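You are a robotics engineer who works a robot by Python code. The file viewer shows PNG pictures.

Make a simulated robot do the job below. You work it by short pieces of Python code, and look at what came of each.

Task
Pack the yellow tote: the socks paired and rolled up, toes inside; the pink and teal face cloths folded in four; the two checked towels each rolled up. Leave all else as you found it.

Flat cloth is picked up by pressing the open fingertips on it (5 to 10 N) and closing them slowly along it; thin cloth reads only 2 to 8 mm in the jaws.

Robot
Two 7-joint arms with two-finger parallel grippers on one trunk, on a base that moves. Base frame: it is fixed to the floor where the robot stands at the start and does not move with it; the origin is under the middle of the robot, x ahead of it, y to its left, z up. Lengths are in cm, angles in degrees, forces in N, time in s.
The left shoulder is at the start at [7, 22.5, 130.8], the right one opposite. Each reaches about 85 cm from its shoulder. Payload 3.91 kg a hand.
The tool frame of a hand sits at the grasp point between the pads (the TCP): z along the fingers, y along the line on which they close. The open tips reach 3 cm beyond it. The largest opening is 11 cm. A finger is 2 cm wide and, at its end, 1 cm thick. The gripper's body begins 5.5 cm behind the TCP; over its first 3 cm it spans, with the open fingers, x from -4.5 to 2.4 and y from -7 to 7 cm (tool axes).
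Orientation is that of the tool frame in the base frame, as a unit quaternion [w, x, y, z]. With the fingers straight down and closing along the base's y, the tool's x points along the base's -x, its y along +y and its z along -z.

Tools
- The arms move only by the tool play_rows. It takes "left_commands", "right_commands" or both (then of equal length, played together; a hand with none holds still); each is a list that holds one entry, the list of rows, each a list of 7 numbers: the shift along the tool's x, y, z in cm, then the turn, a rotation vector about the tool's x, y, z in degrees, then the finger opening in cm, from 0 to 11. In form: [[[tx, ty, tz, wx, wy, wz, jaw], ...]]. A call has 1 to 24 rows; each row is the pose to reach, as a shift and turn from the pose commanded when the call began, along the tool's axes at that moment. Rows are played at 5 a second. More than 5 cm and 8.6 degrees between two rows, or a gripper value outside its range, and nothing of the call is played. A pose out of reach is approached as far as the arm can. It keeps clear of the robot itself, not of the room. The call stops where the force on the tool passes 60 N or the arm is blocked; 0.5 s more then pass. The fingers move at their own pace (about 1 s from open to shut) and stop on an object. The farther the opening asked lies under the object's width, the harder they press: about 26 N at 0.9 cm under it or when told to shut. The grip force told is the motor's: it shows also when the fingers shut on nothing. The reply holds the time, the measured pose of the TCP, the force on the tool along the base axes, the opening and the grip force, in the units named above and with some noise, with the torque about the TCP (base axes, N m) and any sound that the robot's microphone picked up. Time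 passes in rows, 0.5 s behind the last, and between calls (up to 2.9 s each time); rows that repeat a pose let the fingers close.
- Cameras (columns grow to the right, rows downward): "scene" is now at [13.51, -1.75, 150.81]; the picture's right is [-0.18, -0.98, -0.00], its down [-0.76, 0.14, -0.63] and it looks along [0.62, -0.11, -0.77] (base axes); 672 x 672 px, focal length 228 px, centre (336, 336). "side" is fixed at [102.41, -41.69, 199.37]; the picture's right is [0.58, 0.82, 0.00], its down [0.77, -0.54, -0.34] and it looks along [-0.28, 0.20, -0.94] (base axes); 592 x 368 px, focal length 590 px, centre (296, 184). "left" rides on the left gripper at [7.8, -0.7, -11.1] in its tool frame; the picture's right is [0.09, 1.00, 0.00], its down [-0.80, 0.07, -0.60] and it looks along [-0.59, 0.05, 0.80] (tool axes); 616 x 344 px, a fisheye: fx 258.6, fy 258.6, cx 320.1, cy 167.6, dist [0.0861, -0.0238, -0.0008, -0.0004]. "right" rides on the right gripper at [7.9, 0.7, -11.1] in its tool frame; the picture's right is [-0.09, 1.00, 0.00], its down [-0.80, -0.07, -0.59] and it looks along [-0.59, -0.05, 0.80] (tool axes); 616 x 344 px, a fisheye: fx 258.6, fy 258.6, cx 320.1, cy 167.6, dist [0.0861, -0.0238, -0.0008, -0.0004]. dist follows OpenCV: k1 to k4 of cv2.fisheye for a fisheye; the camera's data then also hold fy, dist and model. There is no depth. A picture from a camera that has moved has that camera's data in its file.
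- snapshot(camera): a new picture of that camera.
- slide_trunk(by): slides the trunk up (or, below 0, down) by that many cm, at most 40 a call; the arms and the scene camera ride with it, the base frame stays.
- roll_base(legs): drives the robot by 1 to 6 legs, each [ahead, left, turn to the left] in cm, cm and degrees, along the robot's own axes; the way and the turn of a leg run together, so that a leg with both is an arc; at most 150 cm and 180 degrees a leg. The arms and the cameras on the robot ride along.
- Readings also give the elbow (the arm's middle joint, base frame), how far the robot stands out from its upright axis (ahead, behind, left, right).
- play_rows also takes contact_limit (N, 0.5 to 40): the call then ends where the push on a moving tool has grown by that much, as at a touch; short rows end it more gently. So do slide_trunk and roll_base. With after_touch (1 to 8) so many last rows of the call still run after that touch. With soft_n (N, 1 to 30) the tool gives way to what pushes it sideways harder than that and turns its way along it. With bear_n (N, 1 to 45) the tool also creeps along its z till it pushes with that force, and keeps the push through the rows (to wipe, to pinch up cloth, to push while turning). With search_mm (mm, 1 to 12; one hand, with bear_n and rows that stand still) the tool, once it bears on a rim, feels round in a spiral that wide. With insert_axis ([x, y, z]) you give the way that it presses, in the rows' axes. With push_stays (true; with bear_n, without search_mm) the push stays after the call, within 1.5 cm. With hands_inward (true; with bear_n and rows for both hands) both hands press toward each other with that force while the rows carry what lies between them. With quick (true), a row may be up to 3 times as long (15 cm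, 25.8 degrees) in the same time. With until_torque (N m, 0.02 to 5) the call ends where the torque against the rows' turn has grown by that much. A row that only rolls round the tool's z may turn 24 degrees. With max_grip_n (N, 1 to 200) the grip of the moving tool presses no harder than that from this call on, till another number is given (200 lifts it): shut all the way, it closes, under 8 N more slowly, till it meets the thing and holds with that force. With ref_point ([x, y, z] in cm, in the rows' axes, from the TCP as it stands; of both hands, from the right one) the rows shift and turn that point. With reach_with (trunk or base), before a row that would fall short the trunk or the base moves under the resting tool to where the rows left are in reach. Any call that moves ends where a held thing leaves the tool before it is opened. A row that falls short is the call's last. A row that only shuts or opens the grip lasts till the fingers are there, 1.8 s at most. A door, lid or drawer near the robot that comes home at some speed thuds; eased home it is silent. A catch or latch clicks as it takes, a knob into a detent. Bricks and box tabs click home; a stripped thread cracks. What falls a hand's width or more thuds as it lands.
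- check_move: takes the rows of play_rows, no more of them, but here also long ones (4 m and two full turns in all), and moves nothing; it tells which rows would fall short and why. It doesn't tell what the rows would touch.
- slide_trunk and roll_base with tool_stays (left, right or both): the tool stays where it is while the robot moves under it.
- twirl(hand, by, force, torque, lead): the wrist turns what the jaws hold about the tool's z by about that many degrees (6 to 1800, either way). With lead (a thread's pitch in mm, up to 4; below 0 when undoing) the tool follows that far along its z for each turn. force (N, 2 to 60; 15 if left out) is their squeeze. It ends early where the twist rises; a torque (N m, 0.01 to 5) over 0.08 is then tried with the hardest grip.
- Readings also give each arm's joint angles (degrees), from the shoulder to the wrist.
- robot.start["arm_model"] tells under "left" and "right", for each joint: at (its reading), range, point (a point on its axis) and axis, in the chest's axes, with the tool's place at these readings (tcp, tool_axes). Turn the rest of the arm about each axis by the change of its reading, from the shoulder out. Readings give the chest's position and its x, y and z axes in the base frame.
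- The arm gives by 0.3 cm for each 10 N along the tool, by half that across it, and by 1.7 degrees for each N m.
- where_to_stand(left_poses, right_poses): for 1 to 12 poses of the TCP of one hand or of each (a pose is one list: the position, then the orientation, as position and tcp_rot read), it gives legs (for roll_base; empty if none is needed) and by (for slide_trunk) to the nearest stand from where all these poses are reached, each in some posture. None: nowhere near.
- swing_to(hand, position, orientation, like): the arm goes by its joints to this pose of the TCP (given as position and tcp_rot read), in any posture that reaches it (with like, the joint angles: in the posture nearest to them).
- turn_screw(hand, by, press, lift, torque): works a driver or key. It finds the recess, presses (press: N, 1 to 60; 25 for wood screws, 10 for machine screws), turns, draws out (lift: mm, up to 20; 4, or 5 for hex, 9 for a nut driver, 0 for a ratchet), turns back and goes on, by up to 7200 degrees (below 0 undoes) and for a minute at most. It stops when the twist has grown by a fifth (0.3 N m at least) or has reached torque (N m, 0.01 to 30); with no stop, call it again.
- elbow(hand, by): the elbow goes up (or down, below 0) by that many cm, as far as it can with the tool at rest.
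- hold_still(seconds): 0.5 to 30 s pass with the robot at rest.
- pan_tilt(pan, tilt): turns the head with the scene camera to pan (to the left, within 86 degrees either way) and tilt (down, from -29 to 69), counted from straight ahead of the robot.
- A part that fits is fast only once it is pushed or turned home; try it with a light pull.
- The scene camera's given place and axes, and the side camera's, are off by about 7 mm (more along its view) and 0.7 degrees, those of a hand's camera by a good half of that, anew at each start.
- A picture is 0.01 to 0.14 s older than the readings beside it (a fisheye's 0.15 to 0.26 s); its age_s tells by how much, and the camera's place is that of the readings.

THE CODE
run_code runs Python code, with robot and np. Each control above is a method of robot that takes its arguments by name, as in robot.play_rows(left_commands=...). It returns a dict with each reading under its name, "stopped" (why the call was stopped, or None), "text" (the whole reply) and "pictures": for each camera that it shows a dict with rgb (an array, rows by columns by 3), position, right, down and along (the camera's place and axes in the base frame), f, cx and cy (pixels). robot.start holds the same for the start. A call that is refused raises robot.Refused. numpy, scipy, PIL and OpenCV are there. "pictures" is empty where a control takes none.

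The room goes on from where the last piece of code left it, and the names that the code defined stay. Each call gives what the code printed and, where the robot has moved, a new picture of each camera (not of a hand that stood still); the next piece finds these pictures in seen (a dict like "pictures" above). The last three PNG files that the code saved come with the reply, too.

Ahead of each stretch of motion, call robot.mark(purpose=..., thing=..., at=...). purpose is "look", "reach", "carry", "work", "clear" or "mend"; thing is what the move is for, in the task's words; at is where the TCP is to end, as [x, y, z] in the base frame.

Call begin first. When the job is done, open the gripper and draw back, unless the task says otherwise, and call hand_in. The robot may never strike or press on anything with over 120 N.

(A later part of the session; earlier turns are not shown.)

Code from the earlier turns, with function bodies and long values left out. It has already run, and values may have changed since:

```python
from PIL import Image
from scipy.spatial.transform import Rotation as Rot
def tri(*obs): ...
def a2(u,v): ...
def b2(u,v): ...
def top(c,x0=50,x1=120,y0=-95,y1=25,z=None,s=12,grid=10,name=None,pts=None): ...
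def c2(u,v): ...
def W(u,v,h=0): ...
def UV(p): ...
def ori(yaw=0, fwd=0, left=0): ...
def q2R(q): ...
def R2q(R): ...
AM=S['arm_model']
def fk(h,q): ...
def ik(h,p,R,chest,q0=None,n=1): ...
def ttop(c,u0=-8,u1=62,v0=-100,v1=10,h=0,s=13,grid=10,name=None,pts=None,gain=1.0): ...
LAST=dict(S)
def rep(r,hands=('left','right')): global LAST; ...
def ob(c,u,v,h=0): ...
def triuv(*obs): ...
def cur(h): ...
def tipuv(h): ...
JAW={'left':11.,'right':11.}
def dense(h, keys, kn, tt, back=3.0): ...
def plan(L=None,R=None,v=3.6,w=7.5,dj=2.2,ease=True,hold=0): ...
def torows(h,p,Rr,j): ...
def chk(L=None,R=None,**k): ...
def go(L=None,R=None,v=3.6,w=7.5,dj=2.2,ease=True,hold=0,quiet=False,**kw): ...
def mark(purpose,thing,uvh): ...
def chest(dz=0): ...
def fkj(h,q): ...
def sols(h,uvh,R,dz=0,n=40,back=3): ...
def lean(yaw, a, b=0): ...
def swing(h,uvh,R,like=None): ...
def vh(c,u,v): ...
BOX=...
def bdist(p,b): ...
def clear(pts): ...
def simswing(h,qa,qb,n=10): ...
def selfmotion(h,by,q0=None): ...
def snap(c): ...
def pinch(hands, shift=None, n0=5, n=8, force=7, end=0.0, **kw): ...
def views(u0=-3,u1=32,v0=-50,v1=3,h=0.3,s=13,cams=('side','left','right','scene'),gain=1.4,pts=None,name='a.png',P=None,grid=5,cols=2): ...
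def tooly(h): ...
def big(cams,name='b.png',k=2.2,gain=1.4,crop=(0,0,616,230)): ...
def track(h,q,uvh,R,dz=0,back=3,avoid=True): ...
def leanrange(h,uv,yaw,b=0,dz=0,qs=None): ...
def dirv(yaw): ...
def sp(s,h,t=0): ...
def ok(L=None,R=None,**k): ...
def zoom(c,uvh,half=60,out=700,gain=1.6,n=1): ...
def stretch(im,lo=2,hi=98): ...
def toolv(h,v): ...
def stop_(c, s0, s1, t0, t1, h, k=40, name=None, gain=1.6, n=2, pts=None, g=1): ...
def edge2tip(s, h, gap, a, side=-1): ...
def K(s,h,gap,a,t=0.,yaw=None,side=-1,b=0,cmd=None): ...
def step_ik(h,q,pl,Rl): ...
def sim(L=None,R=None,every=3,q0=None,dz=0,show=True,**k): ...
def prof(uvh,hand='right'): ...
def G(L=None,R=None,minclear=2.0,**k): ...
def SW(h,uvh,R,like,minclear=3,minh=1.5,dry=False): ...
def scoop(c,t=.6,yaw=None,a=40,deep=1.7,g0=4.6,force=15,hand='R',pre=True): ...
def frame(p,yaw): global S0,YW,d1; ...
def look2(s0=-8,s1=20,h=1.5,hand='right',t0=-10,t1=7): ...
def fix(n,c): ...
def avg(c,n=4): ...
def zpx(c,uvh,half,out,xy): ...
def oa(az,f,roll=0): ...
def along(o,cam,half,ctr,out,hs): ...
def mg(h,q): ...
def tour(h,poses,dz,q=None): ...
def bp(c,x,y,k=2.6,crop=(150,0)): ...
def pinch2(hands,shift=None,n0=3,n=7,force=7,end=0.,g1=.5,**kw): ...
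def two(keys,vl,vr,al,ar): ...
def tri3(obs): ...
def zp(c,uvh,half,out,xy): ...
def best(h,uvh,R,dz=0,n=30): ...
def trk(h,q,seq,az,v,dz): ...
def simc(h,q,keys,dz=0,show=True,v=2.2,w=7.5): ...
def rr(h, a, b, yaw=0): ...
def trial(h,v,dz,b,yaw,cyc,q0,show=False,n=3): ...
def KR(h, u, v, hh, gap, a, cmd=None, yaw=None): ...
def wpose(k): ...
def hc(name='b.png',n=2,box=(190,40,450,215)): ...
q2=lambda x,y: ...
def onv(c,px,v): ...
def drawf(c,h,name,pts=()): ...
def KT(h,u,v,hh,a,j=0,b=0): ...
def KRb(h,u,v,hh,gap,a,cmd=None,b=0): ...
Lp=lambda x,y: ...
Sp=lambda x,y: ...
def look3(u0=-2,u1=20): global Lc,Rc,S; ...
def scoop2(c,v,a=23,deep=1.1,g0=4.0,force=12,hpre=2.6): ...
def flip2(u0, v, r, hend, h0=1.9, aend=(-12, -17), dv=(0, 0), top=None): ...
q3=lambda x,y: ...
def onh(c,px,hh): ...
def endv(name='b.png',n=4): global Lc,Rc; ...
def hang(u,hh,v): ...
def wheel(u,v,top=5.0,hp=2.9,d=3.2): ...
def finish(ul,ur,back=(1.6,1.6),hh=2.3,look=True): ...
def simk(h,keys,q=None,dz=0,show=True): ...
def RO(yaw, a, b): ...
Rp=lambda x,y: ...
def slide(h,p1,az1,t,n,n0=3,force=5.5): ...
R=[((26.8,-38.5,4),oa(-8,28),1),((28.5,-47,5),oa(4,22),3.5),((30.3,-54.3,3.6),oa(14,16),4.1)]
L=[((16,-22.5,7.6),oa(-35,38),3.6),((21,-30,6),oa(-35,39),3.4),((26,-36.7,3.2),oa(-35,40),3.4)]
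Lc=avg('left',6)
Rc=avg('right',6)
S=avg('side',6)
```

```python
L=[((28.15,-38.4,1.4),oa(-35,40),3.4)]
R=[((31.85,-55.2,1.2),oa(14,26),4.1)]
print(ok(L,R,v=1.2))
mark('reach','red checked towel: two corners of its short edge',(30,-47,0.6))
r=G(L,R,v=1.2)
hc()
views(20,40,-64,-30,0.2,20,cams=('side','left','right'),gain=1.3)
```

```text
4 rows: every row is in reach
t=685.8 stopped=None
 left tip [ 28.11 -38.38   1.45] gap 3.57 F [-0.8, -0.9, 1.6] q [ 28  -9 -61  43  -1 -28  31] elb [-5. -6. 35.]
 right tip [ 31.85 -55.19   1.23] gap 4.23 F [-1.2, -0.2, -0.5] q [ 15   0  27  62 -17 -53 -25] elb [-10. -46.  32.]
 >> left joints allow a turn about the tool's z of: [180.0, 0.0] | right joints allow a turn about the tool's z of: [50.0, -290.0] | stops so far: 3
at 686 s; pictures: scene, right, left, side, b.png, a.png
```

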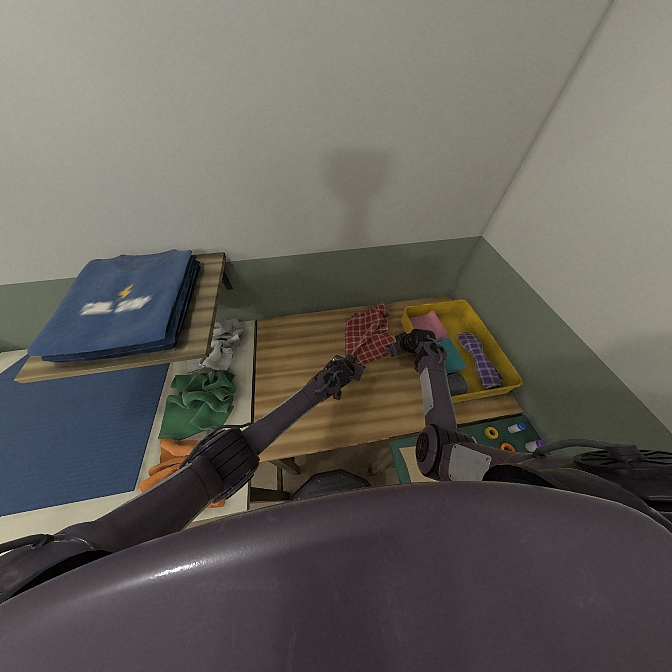

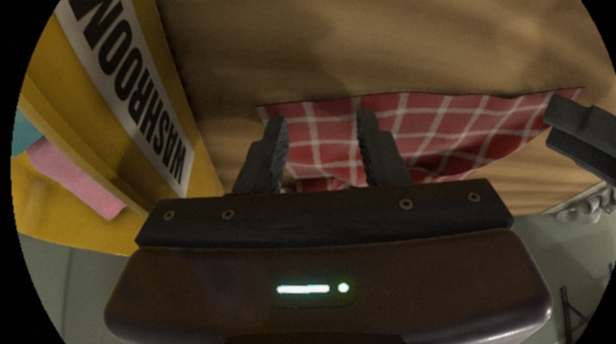

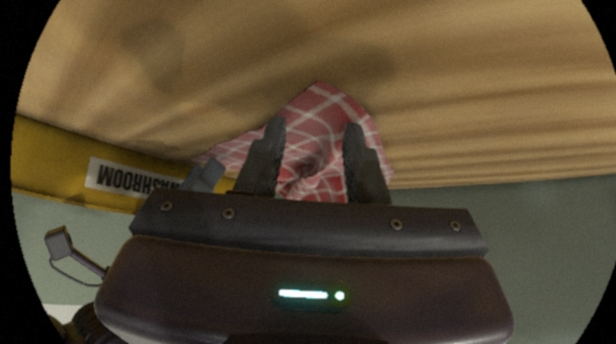

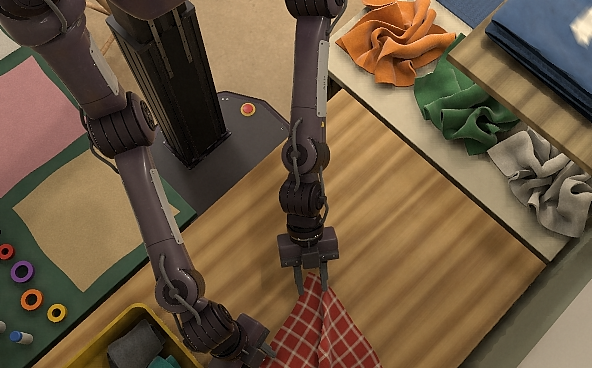

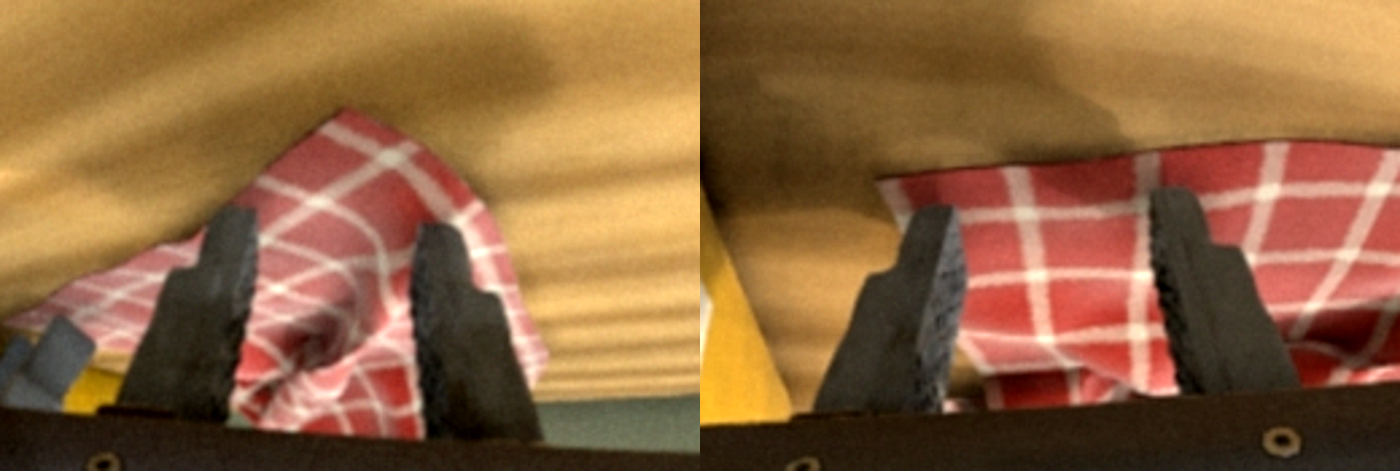

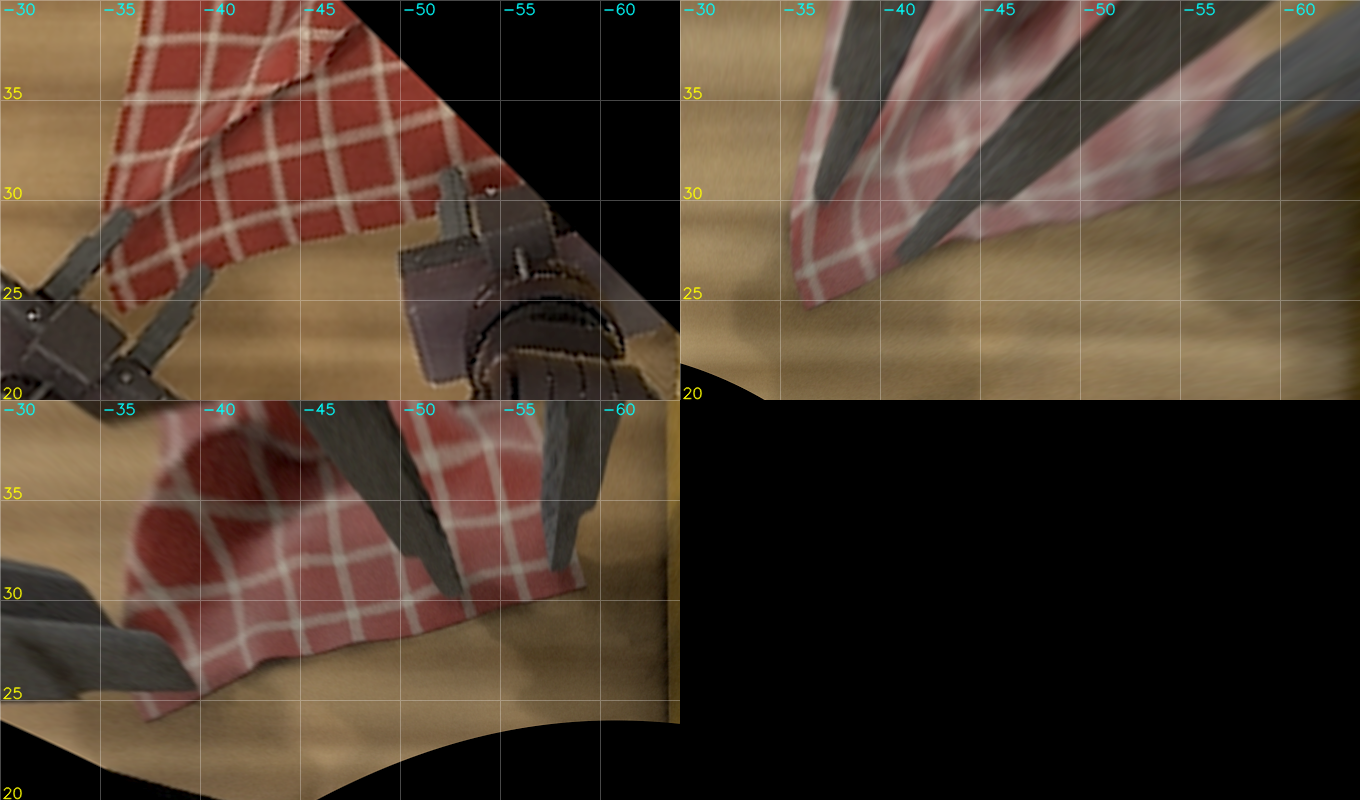

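```python
mark('reach','red checked towel: pinch its two corners',(30,-47,0.5))
r=pinch2(['left','right'],n0=3,n=8,force=8,max_grip_n=200)
hc()
views(20,40,-64,-30,0.2,20,cams=('side','left','right'),gain=1.3)
```

```text
t=687.3 stopped=stopped in row 4 (left hand): the arm was blocked (upper arm on the robot's body); the commanded pose is now the measured one
 left tip [ 28.6  -38.22   0.83] gap 2.96 F [-2.0, -2.4, 1.3] q [ 29 -10 -60  39  -1 -26  31] elb [-5. -7. 35.]
 right tip [ 32.3  -55.1    0.61] gap 3.62 F [-1.1, -1.0, 0.8] q [ 16   1  26  59 -17 -52 -25] elb [-10. -46.  32.]
 >> left joints allow a turn about the tool's z of: [300.0, 0.0] | right joints allow a turn about the tool's z of: [60.0, -290.0] | the left upper arm leant on something, up to 63 N | hardest press of base, trunk or arm so far: 61 N | stops so far: 4 | stopped in row 4 (left hand): the arm was blocked (upper arm on the robot's body); the commanded pose is now the measured one
at 687 s; hardest press of base, trunk or arm so far: 61 N; pictures: scene, right, left, side, b.png, a.png
```

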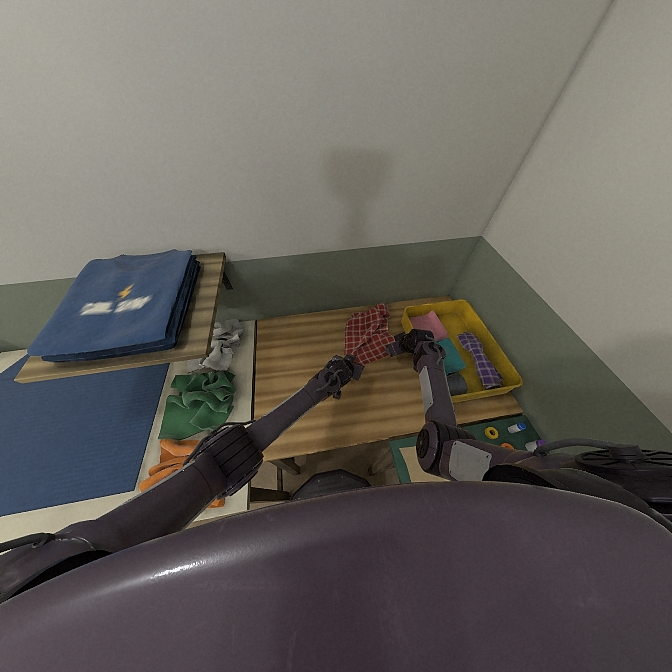

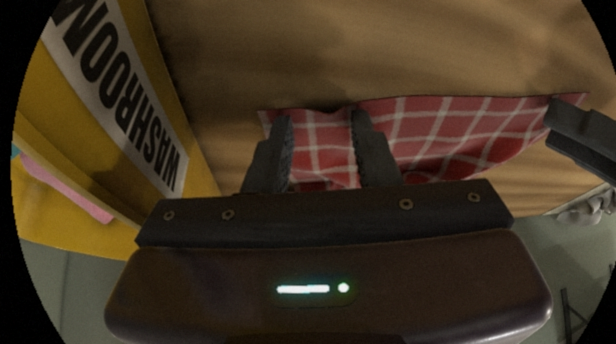

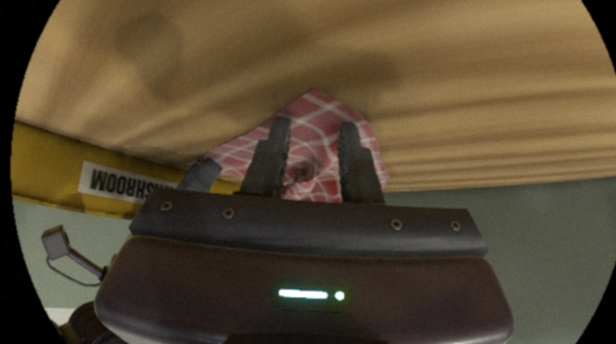

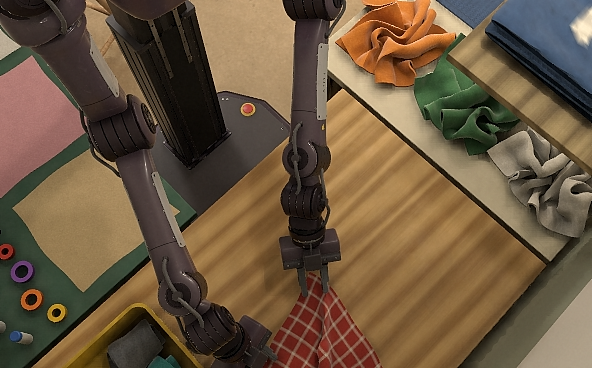

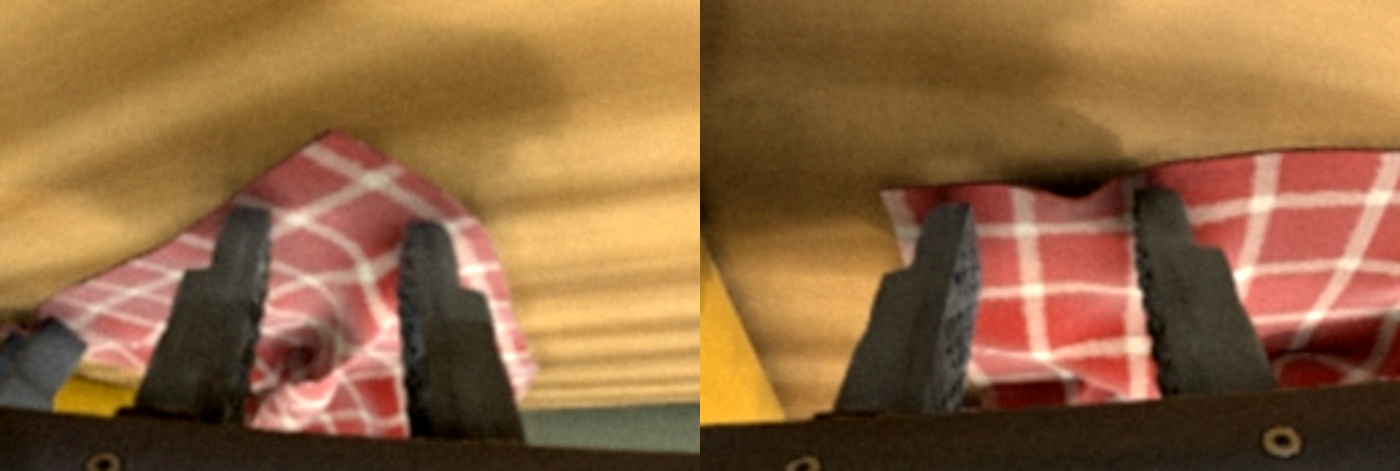

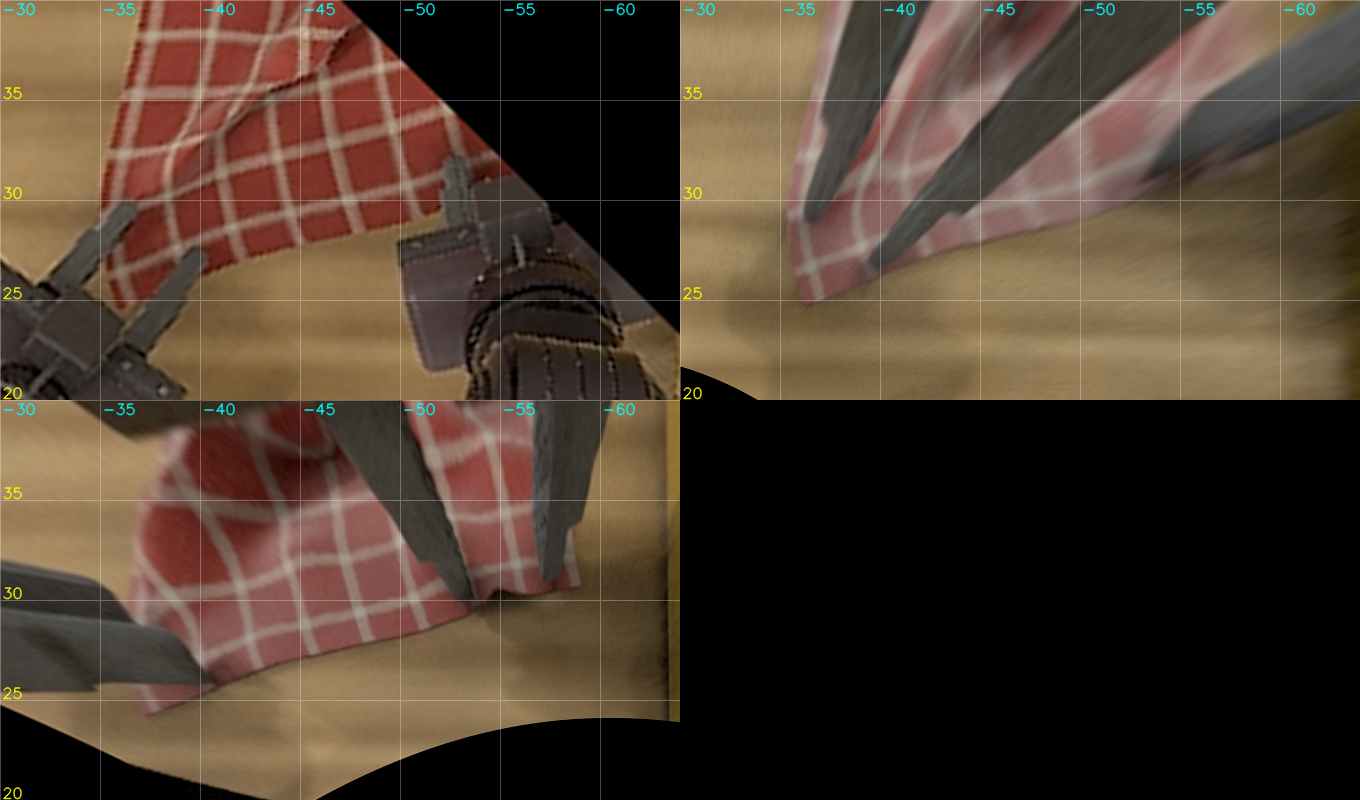

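```python
def nullpath(h,n=14,step=6,sg=1):
    q=np.array(LAST[h+'_joint angles'],float);cp,cR=chest();p0,R0,_,_=fkj(h,q);prev=None
    for i in range(n):
        a,b,pts,J=fkj(h,q);P=UV((cR@pts.T).T+cp)
        print(q.round().astype(int),P[3].round(1),clear(P))
        nv=np.linalg.svd(J)[2][-1]
        if prev is None: nv*=sg*np.sign(nv[1])
        elif nv@prev<0: nv=-nv
        prev=nv;q=q+step*nv
        for k in range(5):
            a,b,pts,J=fkj(h,q);e=np.r_[p0-a,20*Rot.from_matrix(R0@b.T).as_rotvec()];q=q+np.linalg.pinv(J)@e
nullpath('left',12,10)
print(AM['left']['range'])
```

```text
[ 29 -10 -60  39  -1 -26  31] [-4.8 -6.9 35.3] (8.7, 'table', 4)
[ 31  -9 -66  39  -2 -26  39] [-3.8 -6.4 35.7] (8.7, 'table', 4)
[ 34  -8 -72  39  -3 -26  46] [-2.9 -6.  36.3] (8.7, 'table', 4)
[ 36  -7 -79  39  -5 -25  53] [-1.9 -5.7 36.9] (8.7, 'table', 4)
[ 39  -7 -85  39  -6 -25  61] [-1.  -5.6 37.6] (8.7, 'table', 4)
[ 42  -7 -91  39  -7 -24  68] [-0.1 -5.7 38.4] (8.7, 'table', 4)
[ 44  -8 -97  39  -8 -23  75] [ 0.7 -5.8 39.2] (8.7, 'table', 4)
[  47   -8 -103   39   -8  -22   83] [ 1.5 -6.1 40. ] (8.7, 'table', 4)
[  49   -9 -109   38   -9  -22   90] [ 2.1 -6.5 40.8] (8.7, 'table', 4)
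[  52  -10 -116   38  -10  -21   97] [ 2.7 -7.  41.7] (8.7, 'table', 4)
[  54  -12 -122   38  -10  -19  104] [ 3.2 -7.6 42.5] (8.7, 'table', 4)
[  56  -13 -128   38  -10  -18  112] [ 3.5 -8.3 43.3] (8.7, 'table', 4)
[[-66.0, 170.0], [-23.0, 147.0], [-147.0, 147.0], [2.0, 144.0], [-84.0, 84.0], [-115.0, 115.0], [-172.0, 172.0]]
at 687 s; hardest press of base, trunk or arm so far: 61 N; pictures: none, as the robot has not moved
```

```python
mark('mend','left elbow clear of the trunk for the red checked towel',(28.6,-38.2,0.8))
r=rep(robot.elbow(hand='left',by=3.2))
hc()
```

```text
t=688.7 stopped=None
 left tip [ 28.56 -38.15   0.83] gap 2.96 F [2.0, -3.0, 1.9] q [ 40  -7 -87  39  -6 -24  64] elb [-1. -6. 38.]
 right tip [ 32.24 -55.09   0.6 ] gap 3.62 F [-0.7, -1.1, 0.8] q [ 16   1  26  59 -17 -52 -25] elb [-10. -46.  32.]
 >> hardest press of base, trunk or arm so far: 61 N | stops so far: 4
at 689 s; hardest press of base, trunk or arm so far: 61 N; pictures: scene, side, b.png
```

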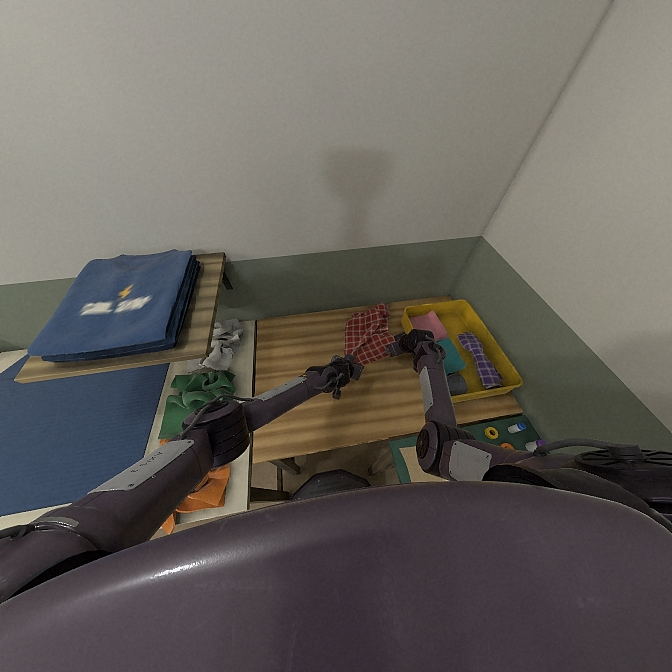

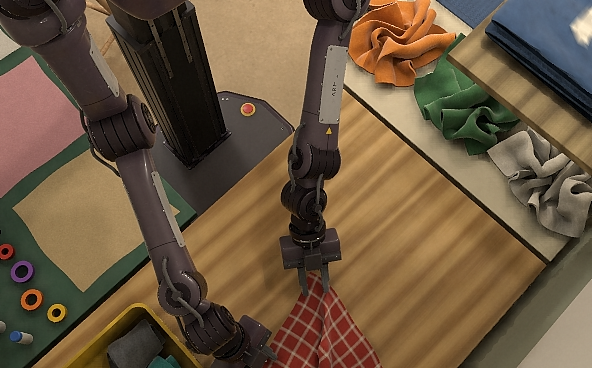

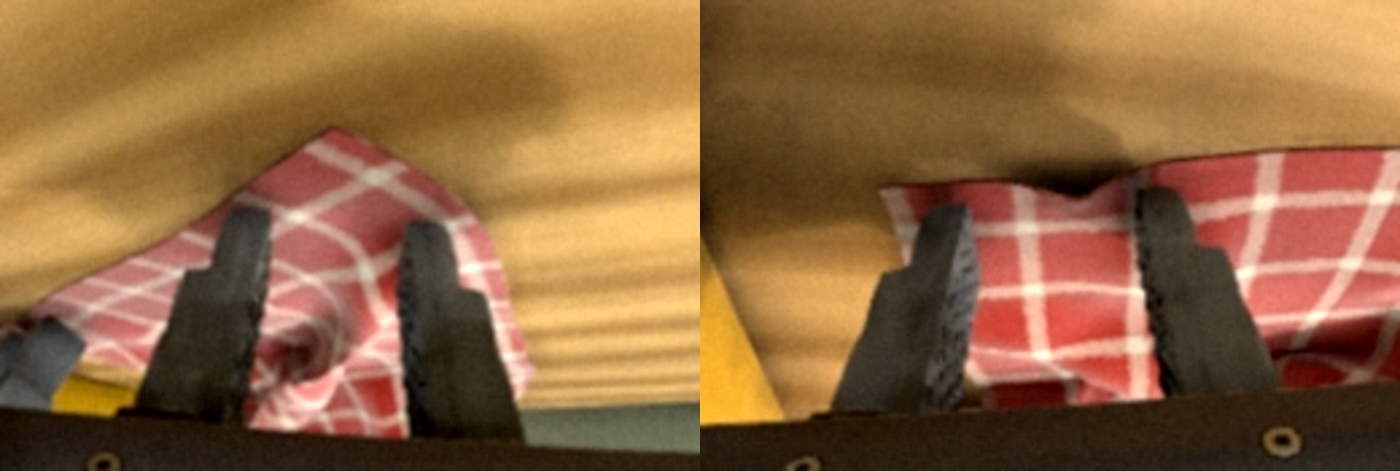

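```python
JAW['left']=2.95;JAW['right']=3.6
mark('reach','red checked towel: pinch its two corners',(30,-47,0.5))
r=pinch2(['left','right'],n0=2,n=7,force=8,max_grip_n=200)
hc()
views(20,40,-64,-30,0.2,20,cams=('side','left','right'),gain=1.3)
```

```text
t=697.1 stopped=None
 left tip [ 28.91 -38.9    0.8 ] gap 0.23 F [0.5, -3.7, 11.5] q [ 40 -10 -86  34  -6 -22  63] elb [-1. -7. 38.]
 right tip [ 32.45 -54.83   0.56] gap 0.70 F [-1.8, 2.7, 8.9] q [ 17   1  26  57 -17 -51 -26] elb [ -9. -46.  32.]
 >> left joints allow a turn about the tool's z of: [90.0, -20.0] | right joints allow a turn about the tool's z of: [70.0, -290.0] | hardest press of base, trunk or arm so far: 61 N | stops so far: 4
at 697 s; hardest press of base, trunk or arm so far: 61 N; pictures: scene, right, left, side, b.png, a.png
```

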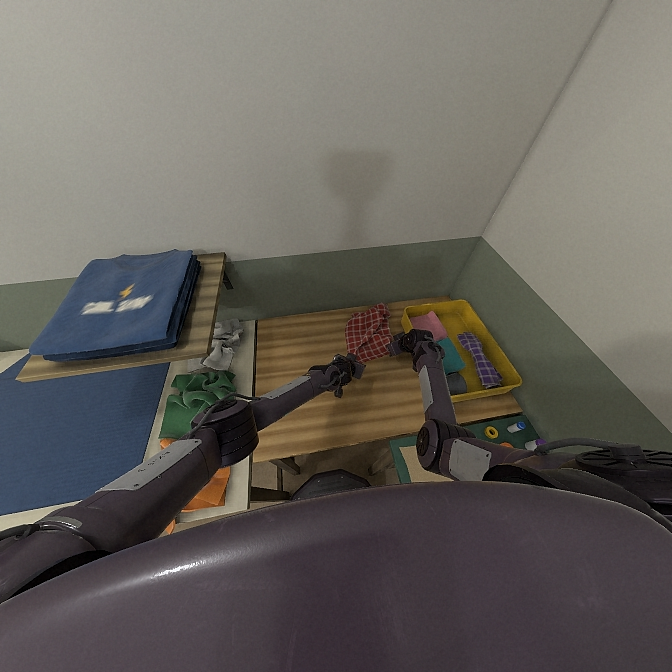

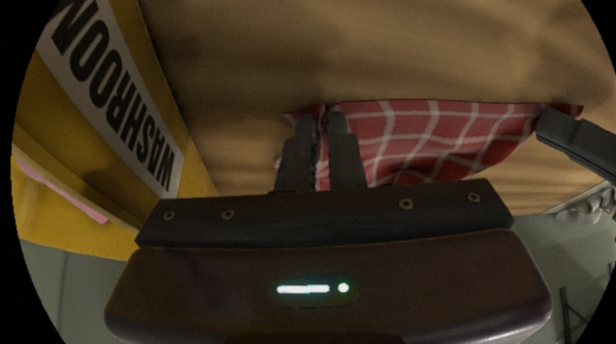

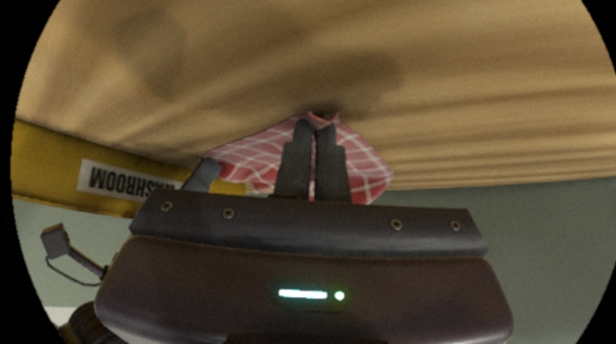

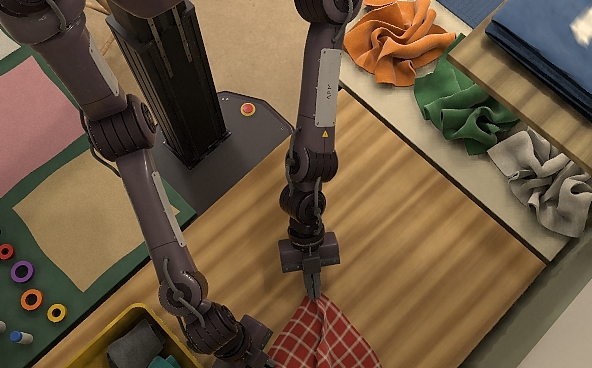

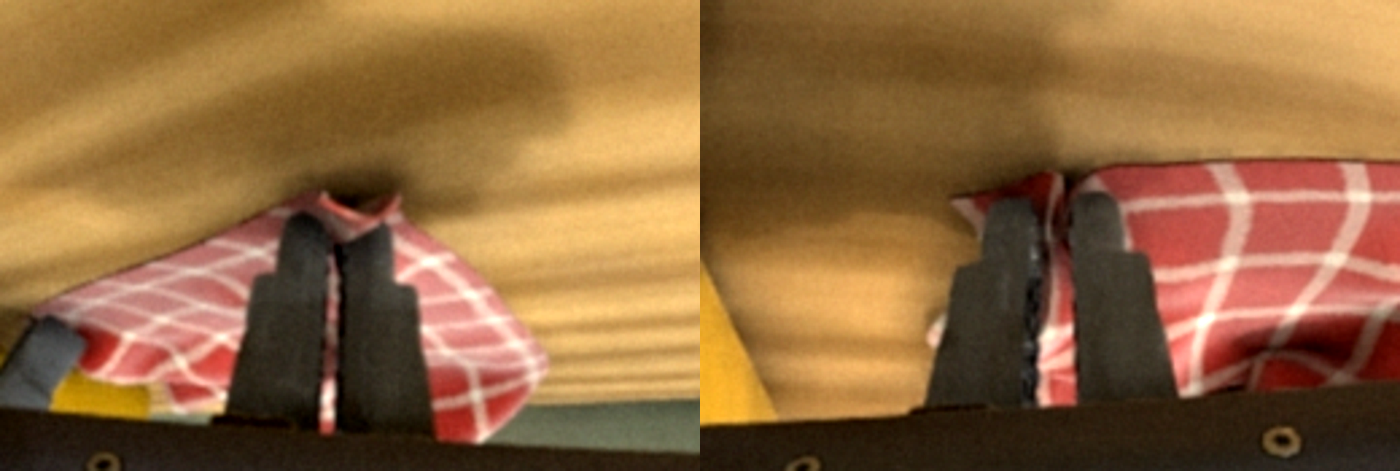

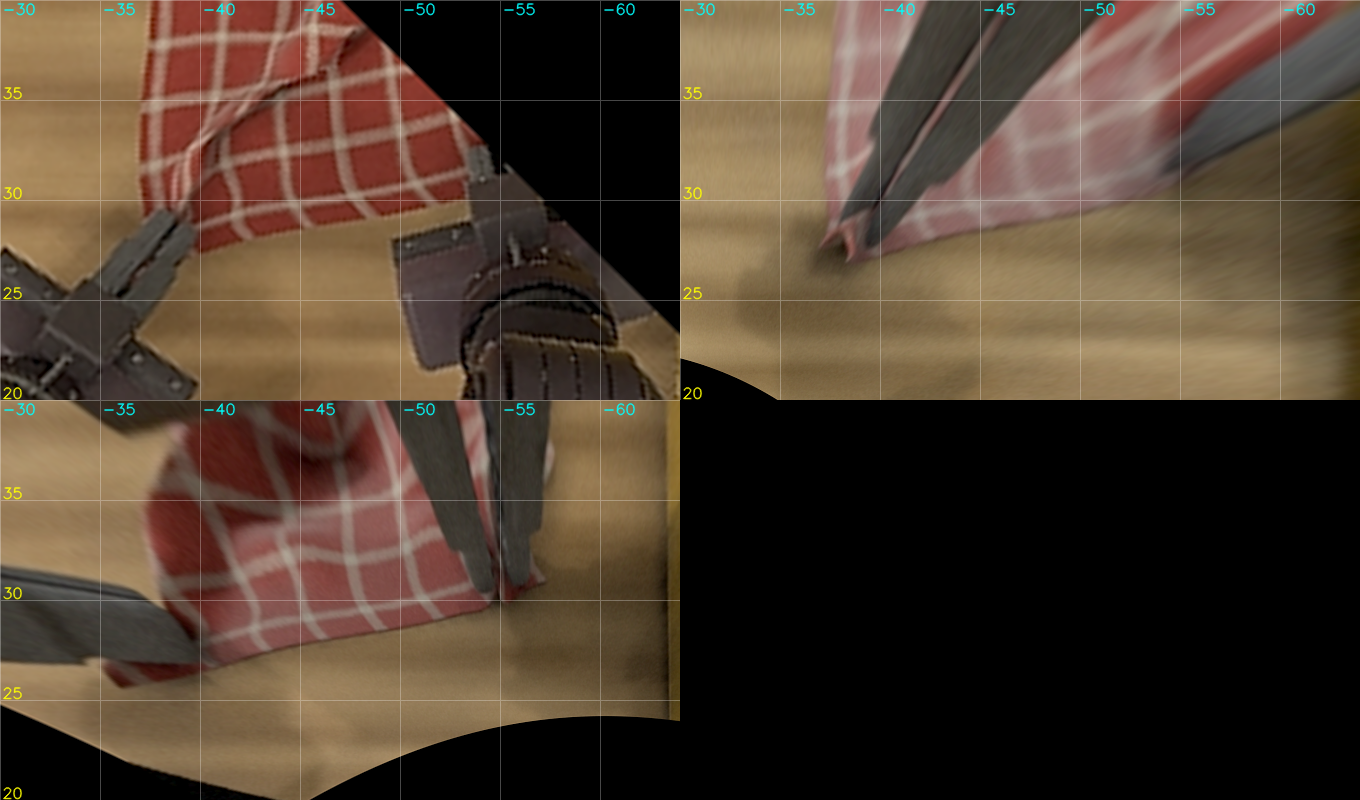

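```python
L1=[((27.6,-36.3,4),oa(-32,41),0),((26,-28,11),oa(-24,44),0),((26,-20.5,20),oa(-16,48),0),((29,-18.8,32),oa(-12,56),0)]
R1=[((30.4,-52.4,4),oa(13,27),0),((27.4,-44.4,11),oa(11,32),0),((26.3,-37,20),oa(9,40),0),((29,-35.3,32),oa(8,52),0)]
print(ok(L1,R1,v=3))
o=sim(L1,R1,every=2,v=3)
for a,b in zip(L1,R1): print(np.linalg.norm(np.subtract(a[0],b[0])).round(2))
print(BOX)
```

```text
15 rows: every row is in reach
l 0 err 0.0 [ 40  -7 -86  40  -6 -26  63] elb [-1. -5. 38.] (9.4, 'table', 4)
l 2 err 0.0 [ 39   7 -85  63  -5 -37  66] elb [-1.  2. 37.] (13.0, 'table', 4)
l 4 err 0.0 [ 39  17 -84  79  -3 -44  67] elb [-2.  7. 38.] (12.1, 'Lshelf', 2)
l 6 err 0.0 [ 39  26 -83  91  -1 -50  68] elb [-2. 11. 39.] (11.4, 'Lshelf', 2)
l 8 err 0.0 [ 39  33 -80 101  -1 -54  70] elb [-4. 15. 40.] (10.7, 'Lshelf', 3)
l 10 err 0.0 [ 39  38 -77 110  -2 -59  71] elb [-4. 17. 42.] (10.7, 'Lshelf', 3)
l 12 err 0.0 [ 40  40 -72 115  -5 -63  73] elb [-4. 18. 42.] (11.3, 'Lstack', 2)
l 14 err 0.0 [ 40  39 -66 117 -10 -66  74] elb [-4. 18. 42.] (11.0, 'Lstack', 2)
left worst (9.4, 'table', 4)
r 0 err 0.0 [ 15  -1  26  62 -17 -53 -25] elb [-10. -45.  32.] (6.5, 'tote', 4)
r 2 err 0.0 [  7  -5  22  78 -17 -59 -19] elb [-14. -43.  31.] (11.6, 'tote', 4)
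r 4 err 0.0 [ -1  -5  14  90 -17 -60  -9] elb [-18. -43.  31.] (16.7, 'tote', 4)
r 6 err 0.0 [ -6  -4   5 100 -12 -61  -4] elb [-21. -43.  30.] (20.8, 'Rshelf', 0)
r 8 err 0.0 [ -9  -2  -5 108  -3 -62  -3] elb [-22. -44.  31.] (19.9, 'Rshelf', 1)
r 10 err 0.0 [ -9   2 -12 115   5 -64  -2] elb [-23. -45.  31.] (18.3, 'Rshelf', 1)
r 12 err 0.0 [ -6   4 -16 120  10 -65  -2] elb [-21. -47.  30.] (17.2, 'Rshelf', 1)
r 14 err 0.0 [ -3   5 -17 122  11 -66  -2] elb [-19. -47.  30.] (17.2, 'Rshelf', 1)
right worst (6.5, 'tote', 4)
16.34
16.46
16.5
16.5
{'Lshelf': ((19.5, 1.7, 29.1), (60, 55, 32.6)), 'Lstack': ((19, 6, 32.6), (58, 50, 40.6)), 'Lbracket': ((45, 3, 21.6), (60, 9, 29.6)), 'Rshelf': ((-75, -95, 33.6), (-24, -69.5, 36.800000000000004)), 'Rboard': ((-72, -90, 35.6), (-27.5, -72, 65.6)), 'Rwall': ((-100, -120, -80), (80, -92.8, 200)), 'Fwall': ((59.5, -120, -82.4), (80, 100, 197.6)), 'tote': ((6.5, -92.3, 0), (48, -63.2, 7.6)), 'table': ((-12, -94, -3), (60, 100, 0))}
at 697 s; hardest press of base, trunk or arm so far: 61 N; pictures: scene, side
```

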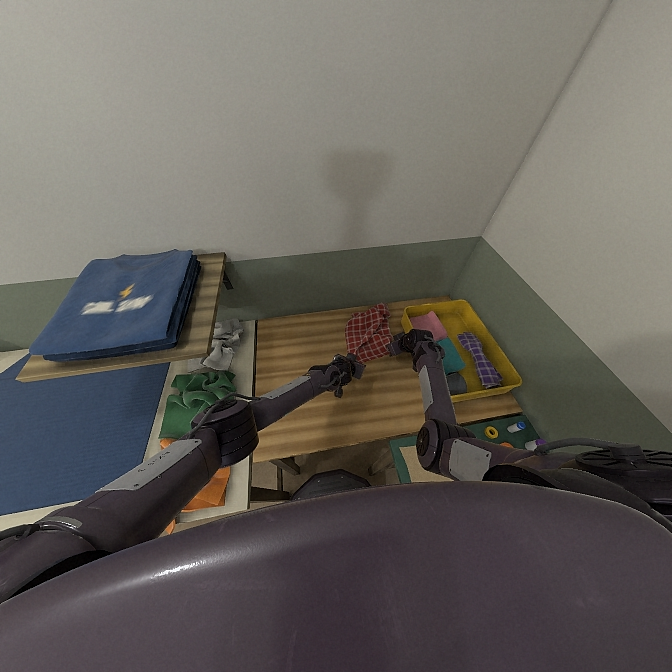

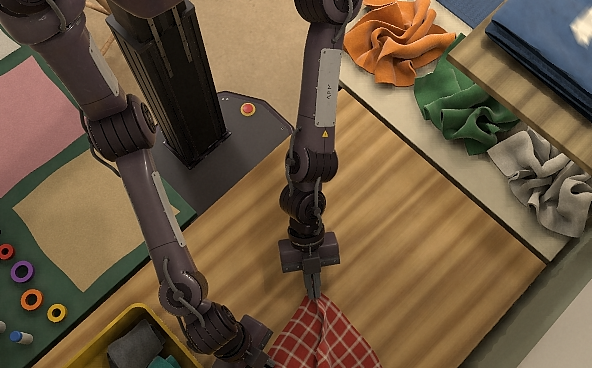

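```python
L1=[((28.5,-36.3,4),oa(-32,41),0),((29,-28.5,12),oa(-24,45),0),((31,-21.5,23),oa(-16,52),0)]
R1=[((31.3,-52.4,4),oa(13,27),0),((30.4,-44.9,12),oa(11,34),0),((31.3,-38,23),oa(9,45),0)]
o=sim(L1,R1,every=3,v=3)
mark('work','red checked towel: lift and let it hang out',(42,-27,46))
r=G(L1,R1,v=3)
hc()
```

```text
l 0 err 0.0 [ 40  -7 -86  40  -6 -25  63] elb [-1. -5. 38.] (9.4, 'table', 4)
l 3 err 0.0 [ 40  11 -83  69  -6 -39  67] elb [-1.  4. 38.] (11.7, 'Lshelf', 2)
l 6 err 0.0 [ 41  23 -80  87  -4 -48  69] elb [-1. 10. 39.] (9.8, 'Lshelf', 2)
l 9 err 0.0 [ 42  32 -76 100  -4 -54  71] elb [-2. 15. 41.] (9.3, 'Lshelf', 3)
l 10 err 0.0 [ 42  33 -75 101  -5 -55  71] elb [-2. 15. 41.] (9.2, 'Lshelf', 3)
left worst (9.2, 'Lshelf', 3)
r 0 err 0.0 [ 16   0  26  61 -16 -53 -25] elb [-10. -45.  32.] (6.6, 'tote', 4)
r 3 err 0.0 [  6  -5  18  83 -17 -59 -14] elb [-15. -43.  31.] (14.6, 'tote', 4)
r 6 err 0.0 [  0  -4   7  96 -14 -60  -5] elb [-18. -43.  31.] (21.3, 'Rshelf', 0)
r 9 err 0.0 [ -2  -3  -3 107  -4 -61  -2] elb [-19. -43.  30.] (20.7, 'Rshelf', 0)
r 10 err 0.0 [ -2  -2  -5 108  -2 -61  -2] elb [-19. -44.  30.] (20.5, 'Rshelf', 0)
right worst (6.6, 'tote', 4)
t=699.8 stopped=None
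 left tip [ 30.95 -21.28  22.44] gap 0.23 F [0.4, -6.2, -0.8] q [ 41  34 -74 102  -5 -55  70] elb [-2. 15. 41.]
 right tip [ 31.45 -37.86  22.43] gap 0.67 F [-0.6, 2.5, -1.8] q [ -3  -8  -4 108   3 -62 -12] elb [-19. -41.  31.]
 >> left joints allow a turn about the tool's z of: [330.0, -170.0] | right joints allow a turn about the tool's z of: [0.0, -310.0] | hardest press of base, trunk or arm so far: 61 N | stops so far: 4
at 701 s; hardest press of base, trunk or arm so far: 61 N; pictures: scene, right, left, side, b.png
```

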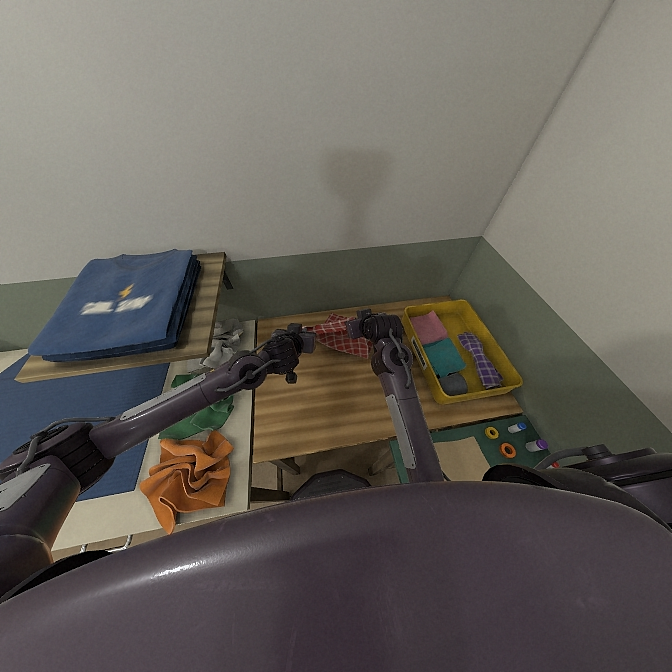

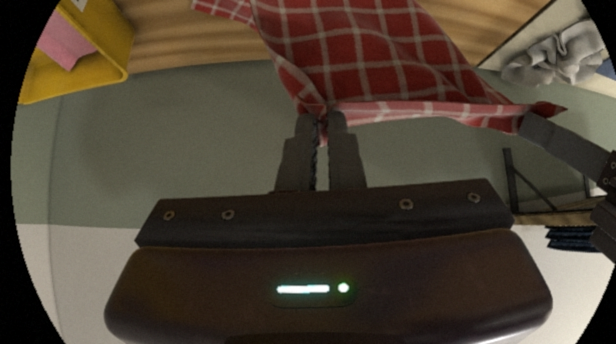

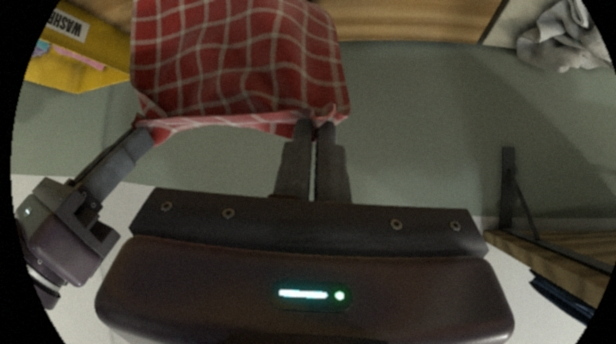

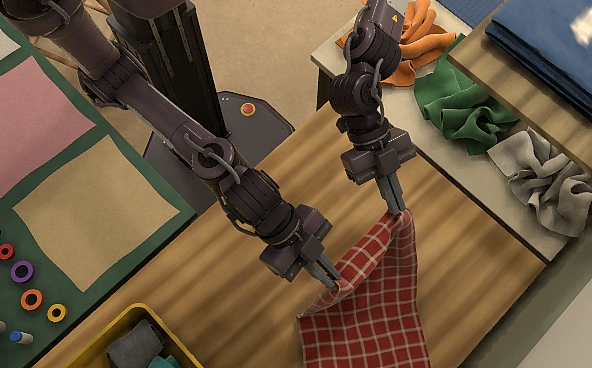

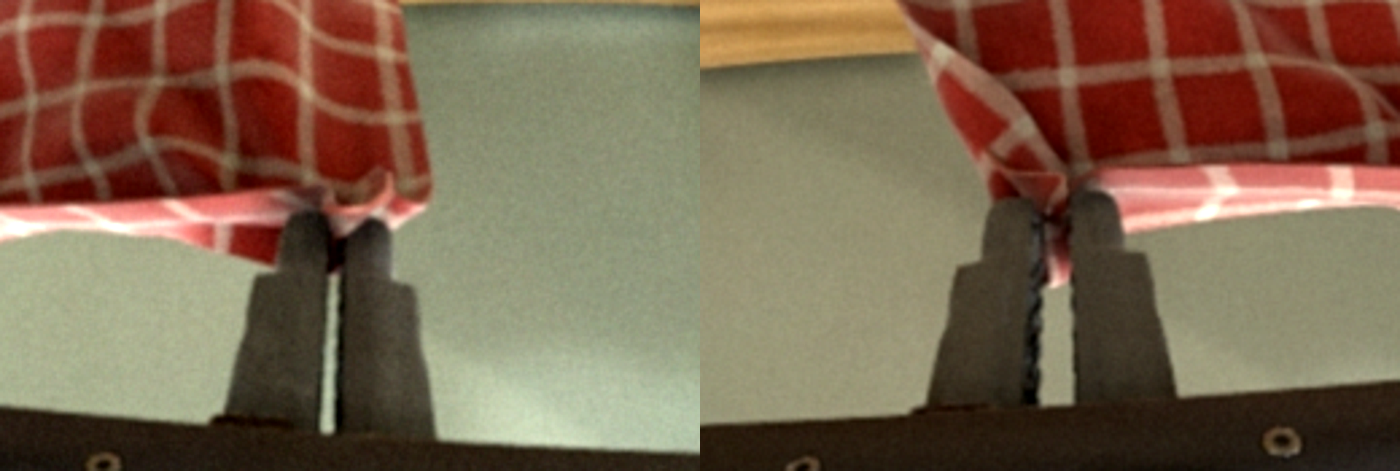

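```python
L2=[((35,-19.3,34),oa(-13,60),0),((42,-18.8,46),oa(-12,69),0)]
R2=[((35.1,-35.5,34),oa(8,56),0),((42,-35,46),oa(8,67),0)]
print(ok(L2,R2,v=3))
o=sim(L2,R2,every=2,v=3)
```

```text
10 rows: every row is in reach
l 0 err 0.0 [ 42  34 -73 103  -6 -56  71] elb [-2. 15. 41.] (8.9, 'Lshelf', 3)
l 2 err 0.0 [ 44  36 -69 107  -7 -58  72] elb [-2. 16. 42.] (8.5, 'Lstack', 2)
l 4 err 0.0 [ 46  35 -64 108 -11 -59  72] elb [-1. 16. 43.] (8.0, 'Lstack', 2)
l 6 err 0.0 [ 49  34 -59 107 -15 -59  73] elb [ 0. 16. 44.] (7.8, 'Lstack', 2)
l 8 err 0.0 [ 52  31 -55 103 -17 -58  72] elb [ 2. 14. 45.] (8.0, 'Lstack', 2)
l 9 err 0.0 [ 53  30 -55 102 -18 -57  72] elb [ 2. 14. 45.] (8.1, 'Lstack', 2)
left worst (7.8, 'Lstack', 2)
r 0 err 0.0 [ -2  -8  -4 109   3 -62 -12] elb [-19. -41.  31.] (22.6, 'Rshelf', 0)
r 2 err 0.0 [  1  -6  -8 112   8 -62 -12] elb [-17. -41.  31.] (22.5, 'Rshelf', 0)
r 4 err 0.0 [  5  -6 -10 113  10 -62 -12] elb [-15. -41.  31.] (22.7, 'Rshelf', 0)
r 6 err 0.0 [ 12  -6 -10 112  10 -63 -10] elb [-12. -41.  32.] (23.4, 'Rshelf', 0)
r 8 err 0.0 [ 19  -7  -9 109   8 -62  -9] elb [ -8. -41.  33.] (24.5, 'Rshelf', 0)
r 9 err 0.0 [ 21  -7  -8 107   7 -62  -9] elb [ -7. -41.  33.] (24.8, 'Rshelf', 0)
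right worst (22.5, 'Rshelf', 0)
at 701 s; hardest press of base, trunk or arm so far: 61 N; pictures: scene, side
```

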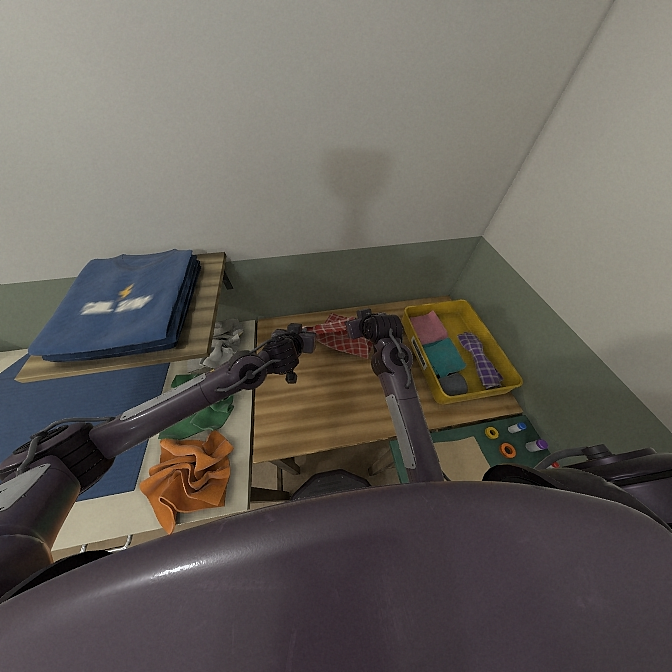

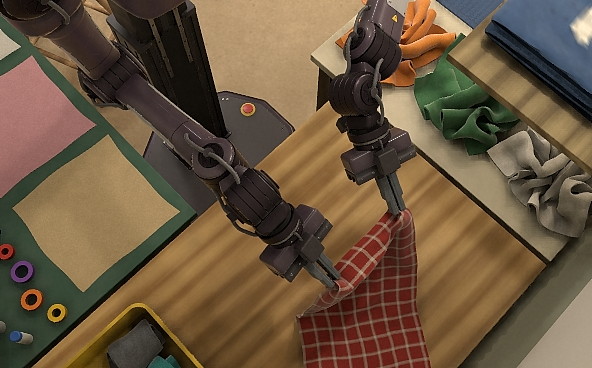

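```python
r=G(L2,R2,v=3,hold=2)
S=avg('scene',4)
Image.fromarray(stretch(np.array(Image.fromarray(S['rgb'][230:400,250:420]).resize((1000,1000),Image.BICUBIC)))).save('a.png')
```

```text
t=703.1 stopped=None
 left tip [ 41.87 -18.72  46.31] gap 0.23 F [0.2, -5.1, -1.4] q [ 54  32 -55 104 -17 -58  73] elb [ 2. 14. 46.]
 right tip [ 41.84 -34.99  46.28] gap 0.26 F [-0.7, 2.1, -1.6] q [ 21  -7  -9 109  10 -62 -11] elb [ -7. -41.  33.]
 >> left joints allow a turn about the tool's z of: [340.0, -140.0] | right joints allow a turn about the tool's z of: [0.0, -320.0] | hardest press of base, trunk or arm so far: 61 N | stops so far: 4
at 704 s; hardest press of base, trunk or arm so far: 61 N; pictures: scene, right, left, side, a.png
```

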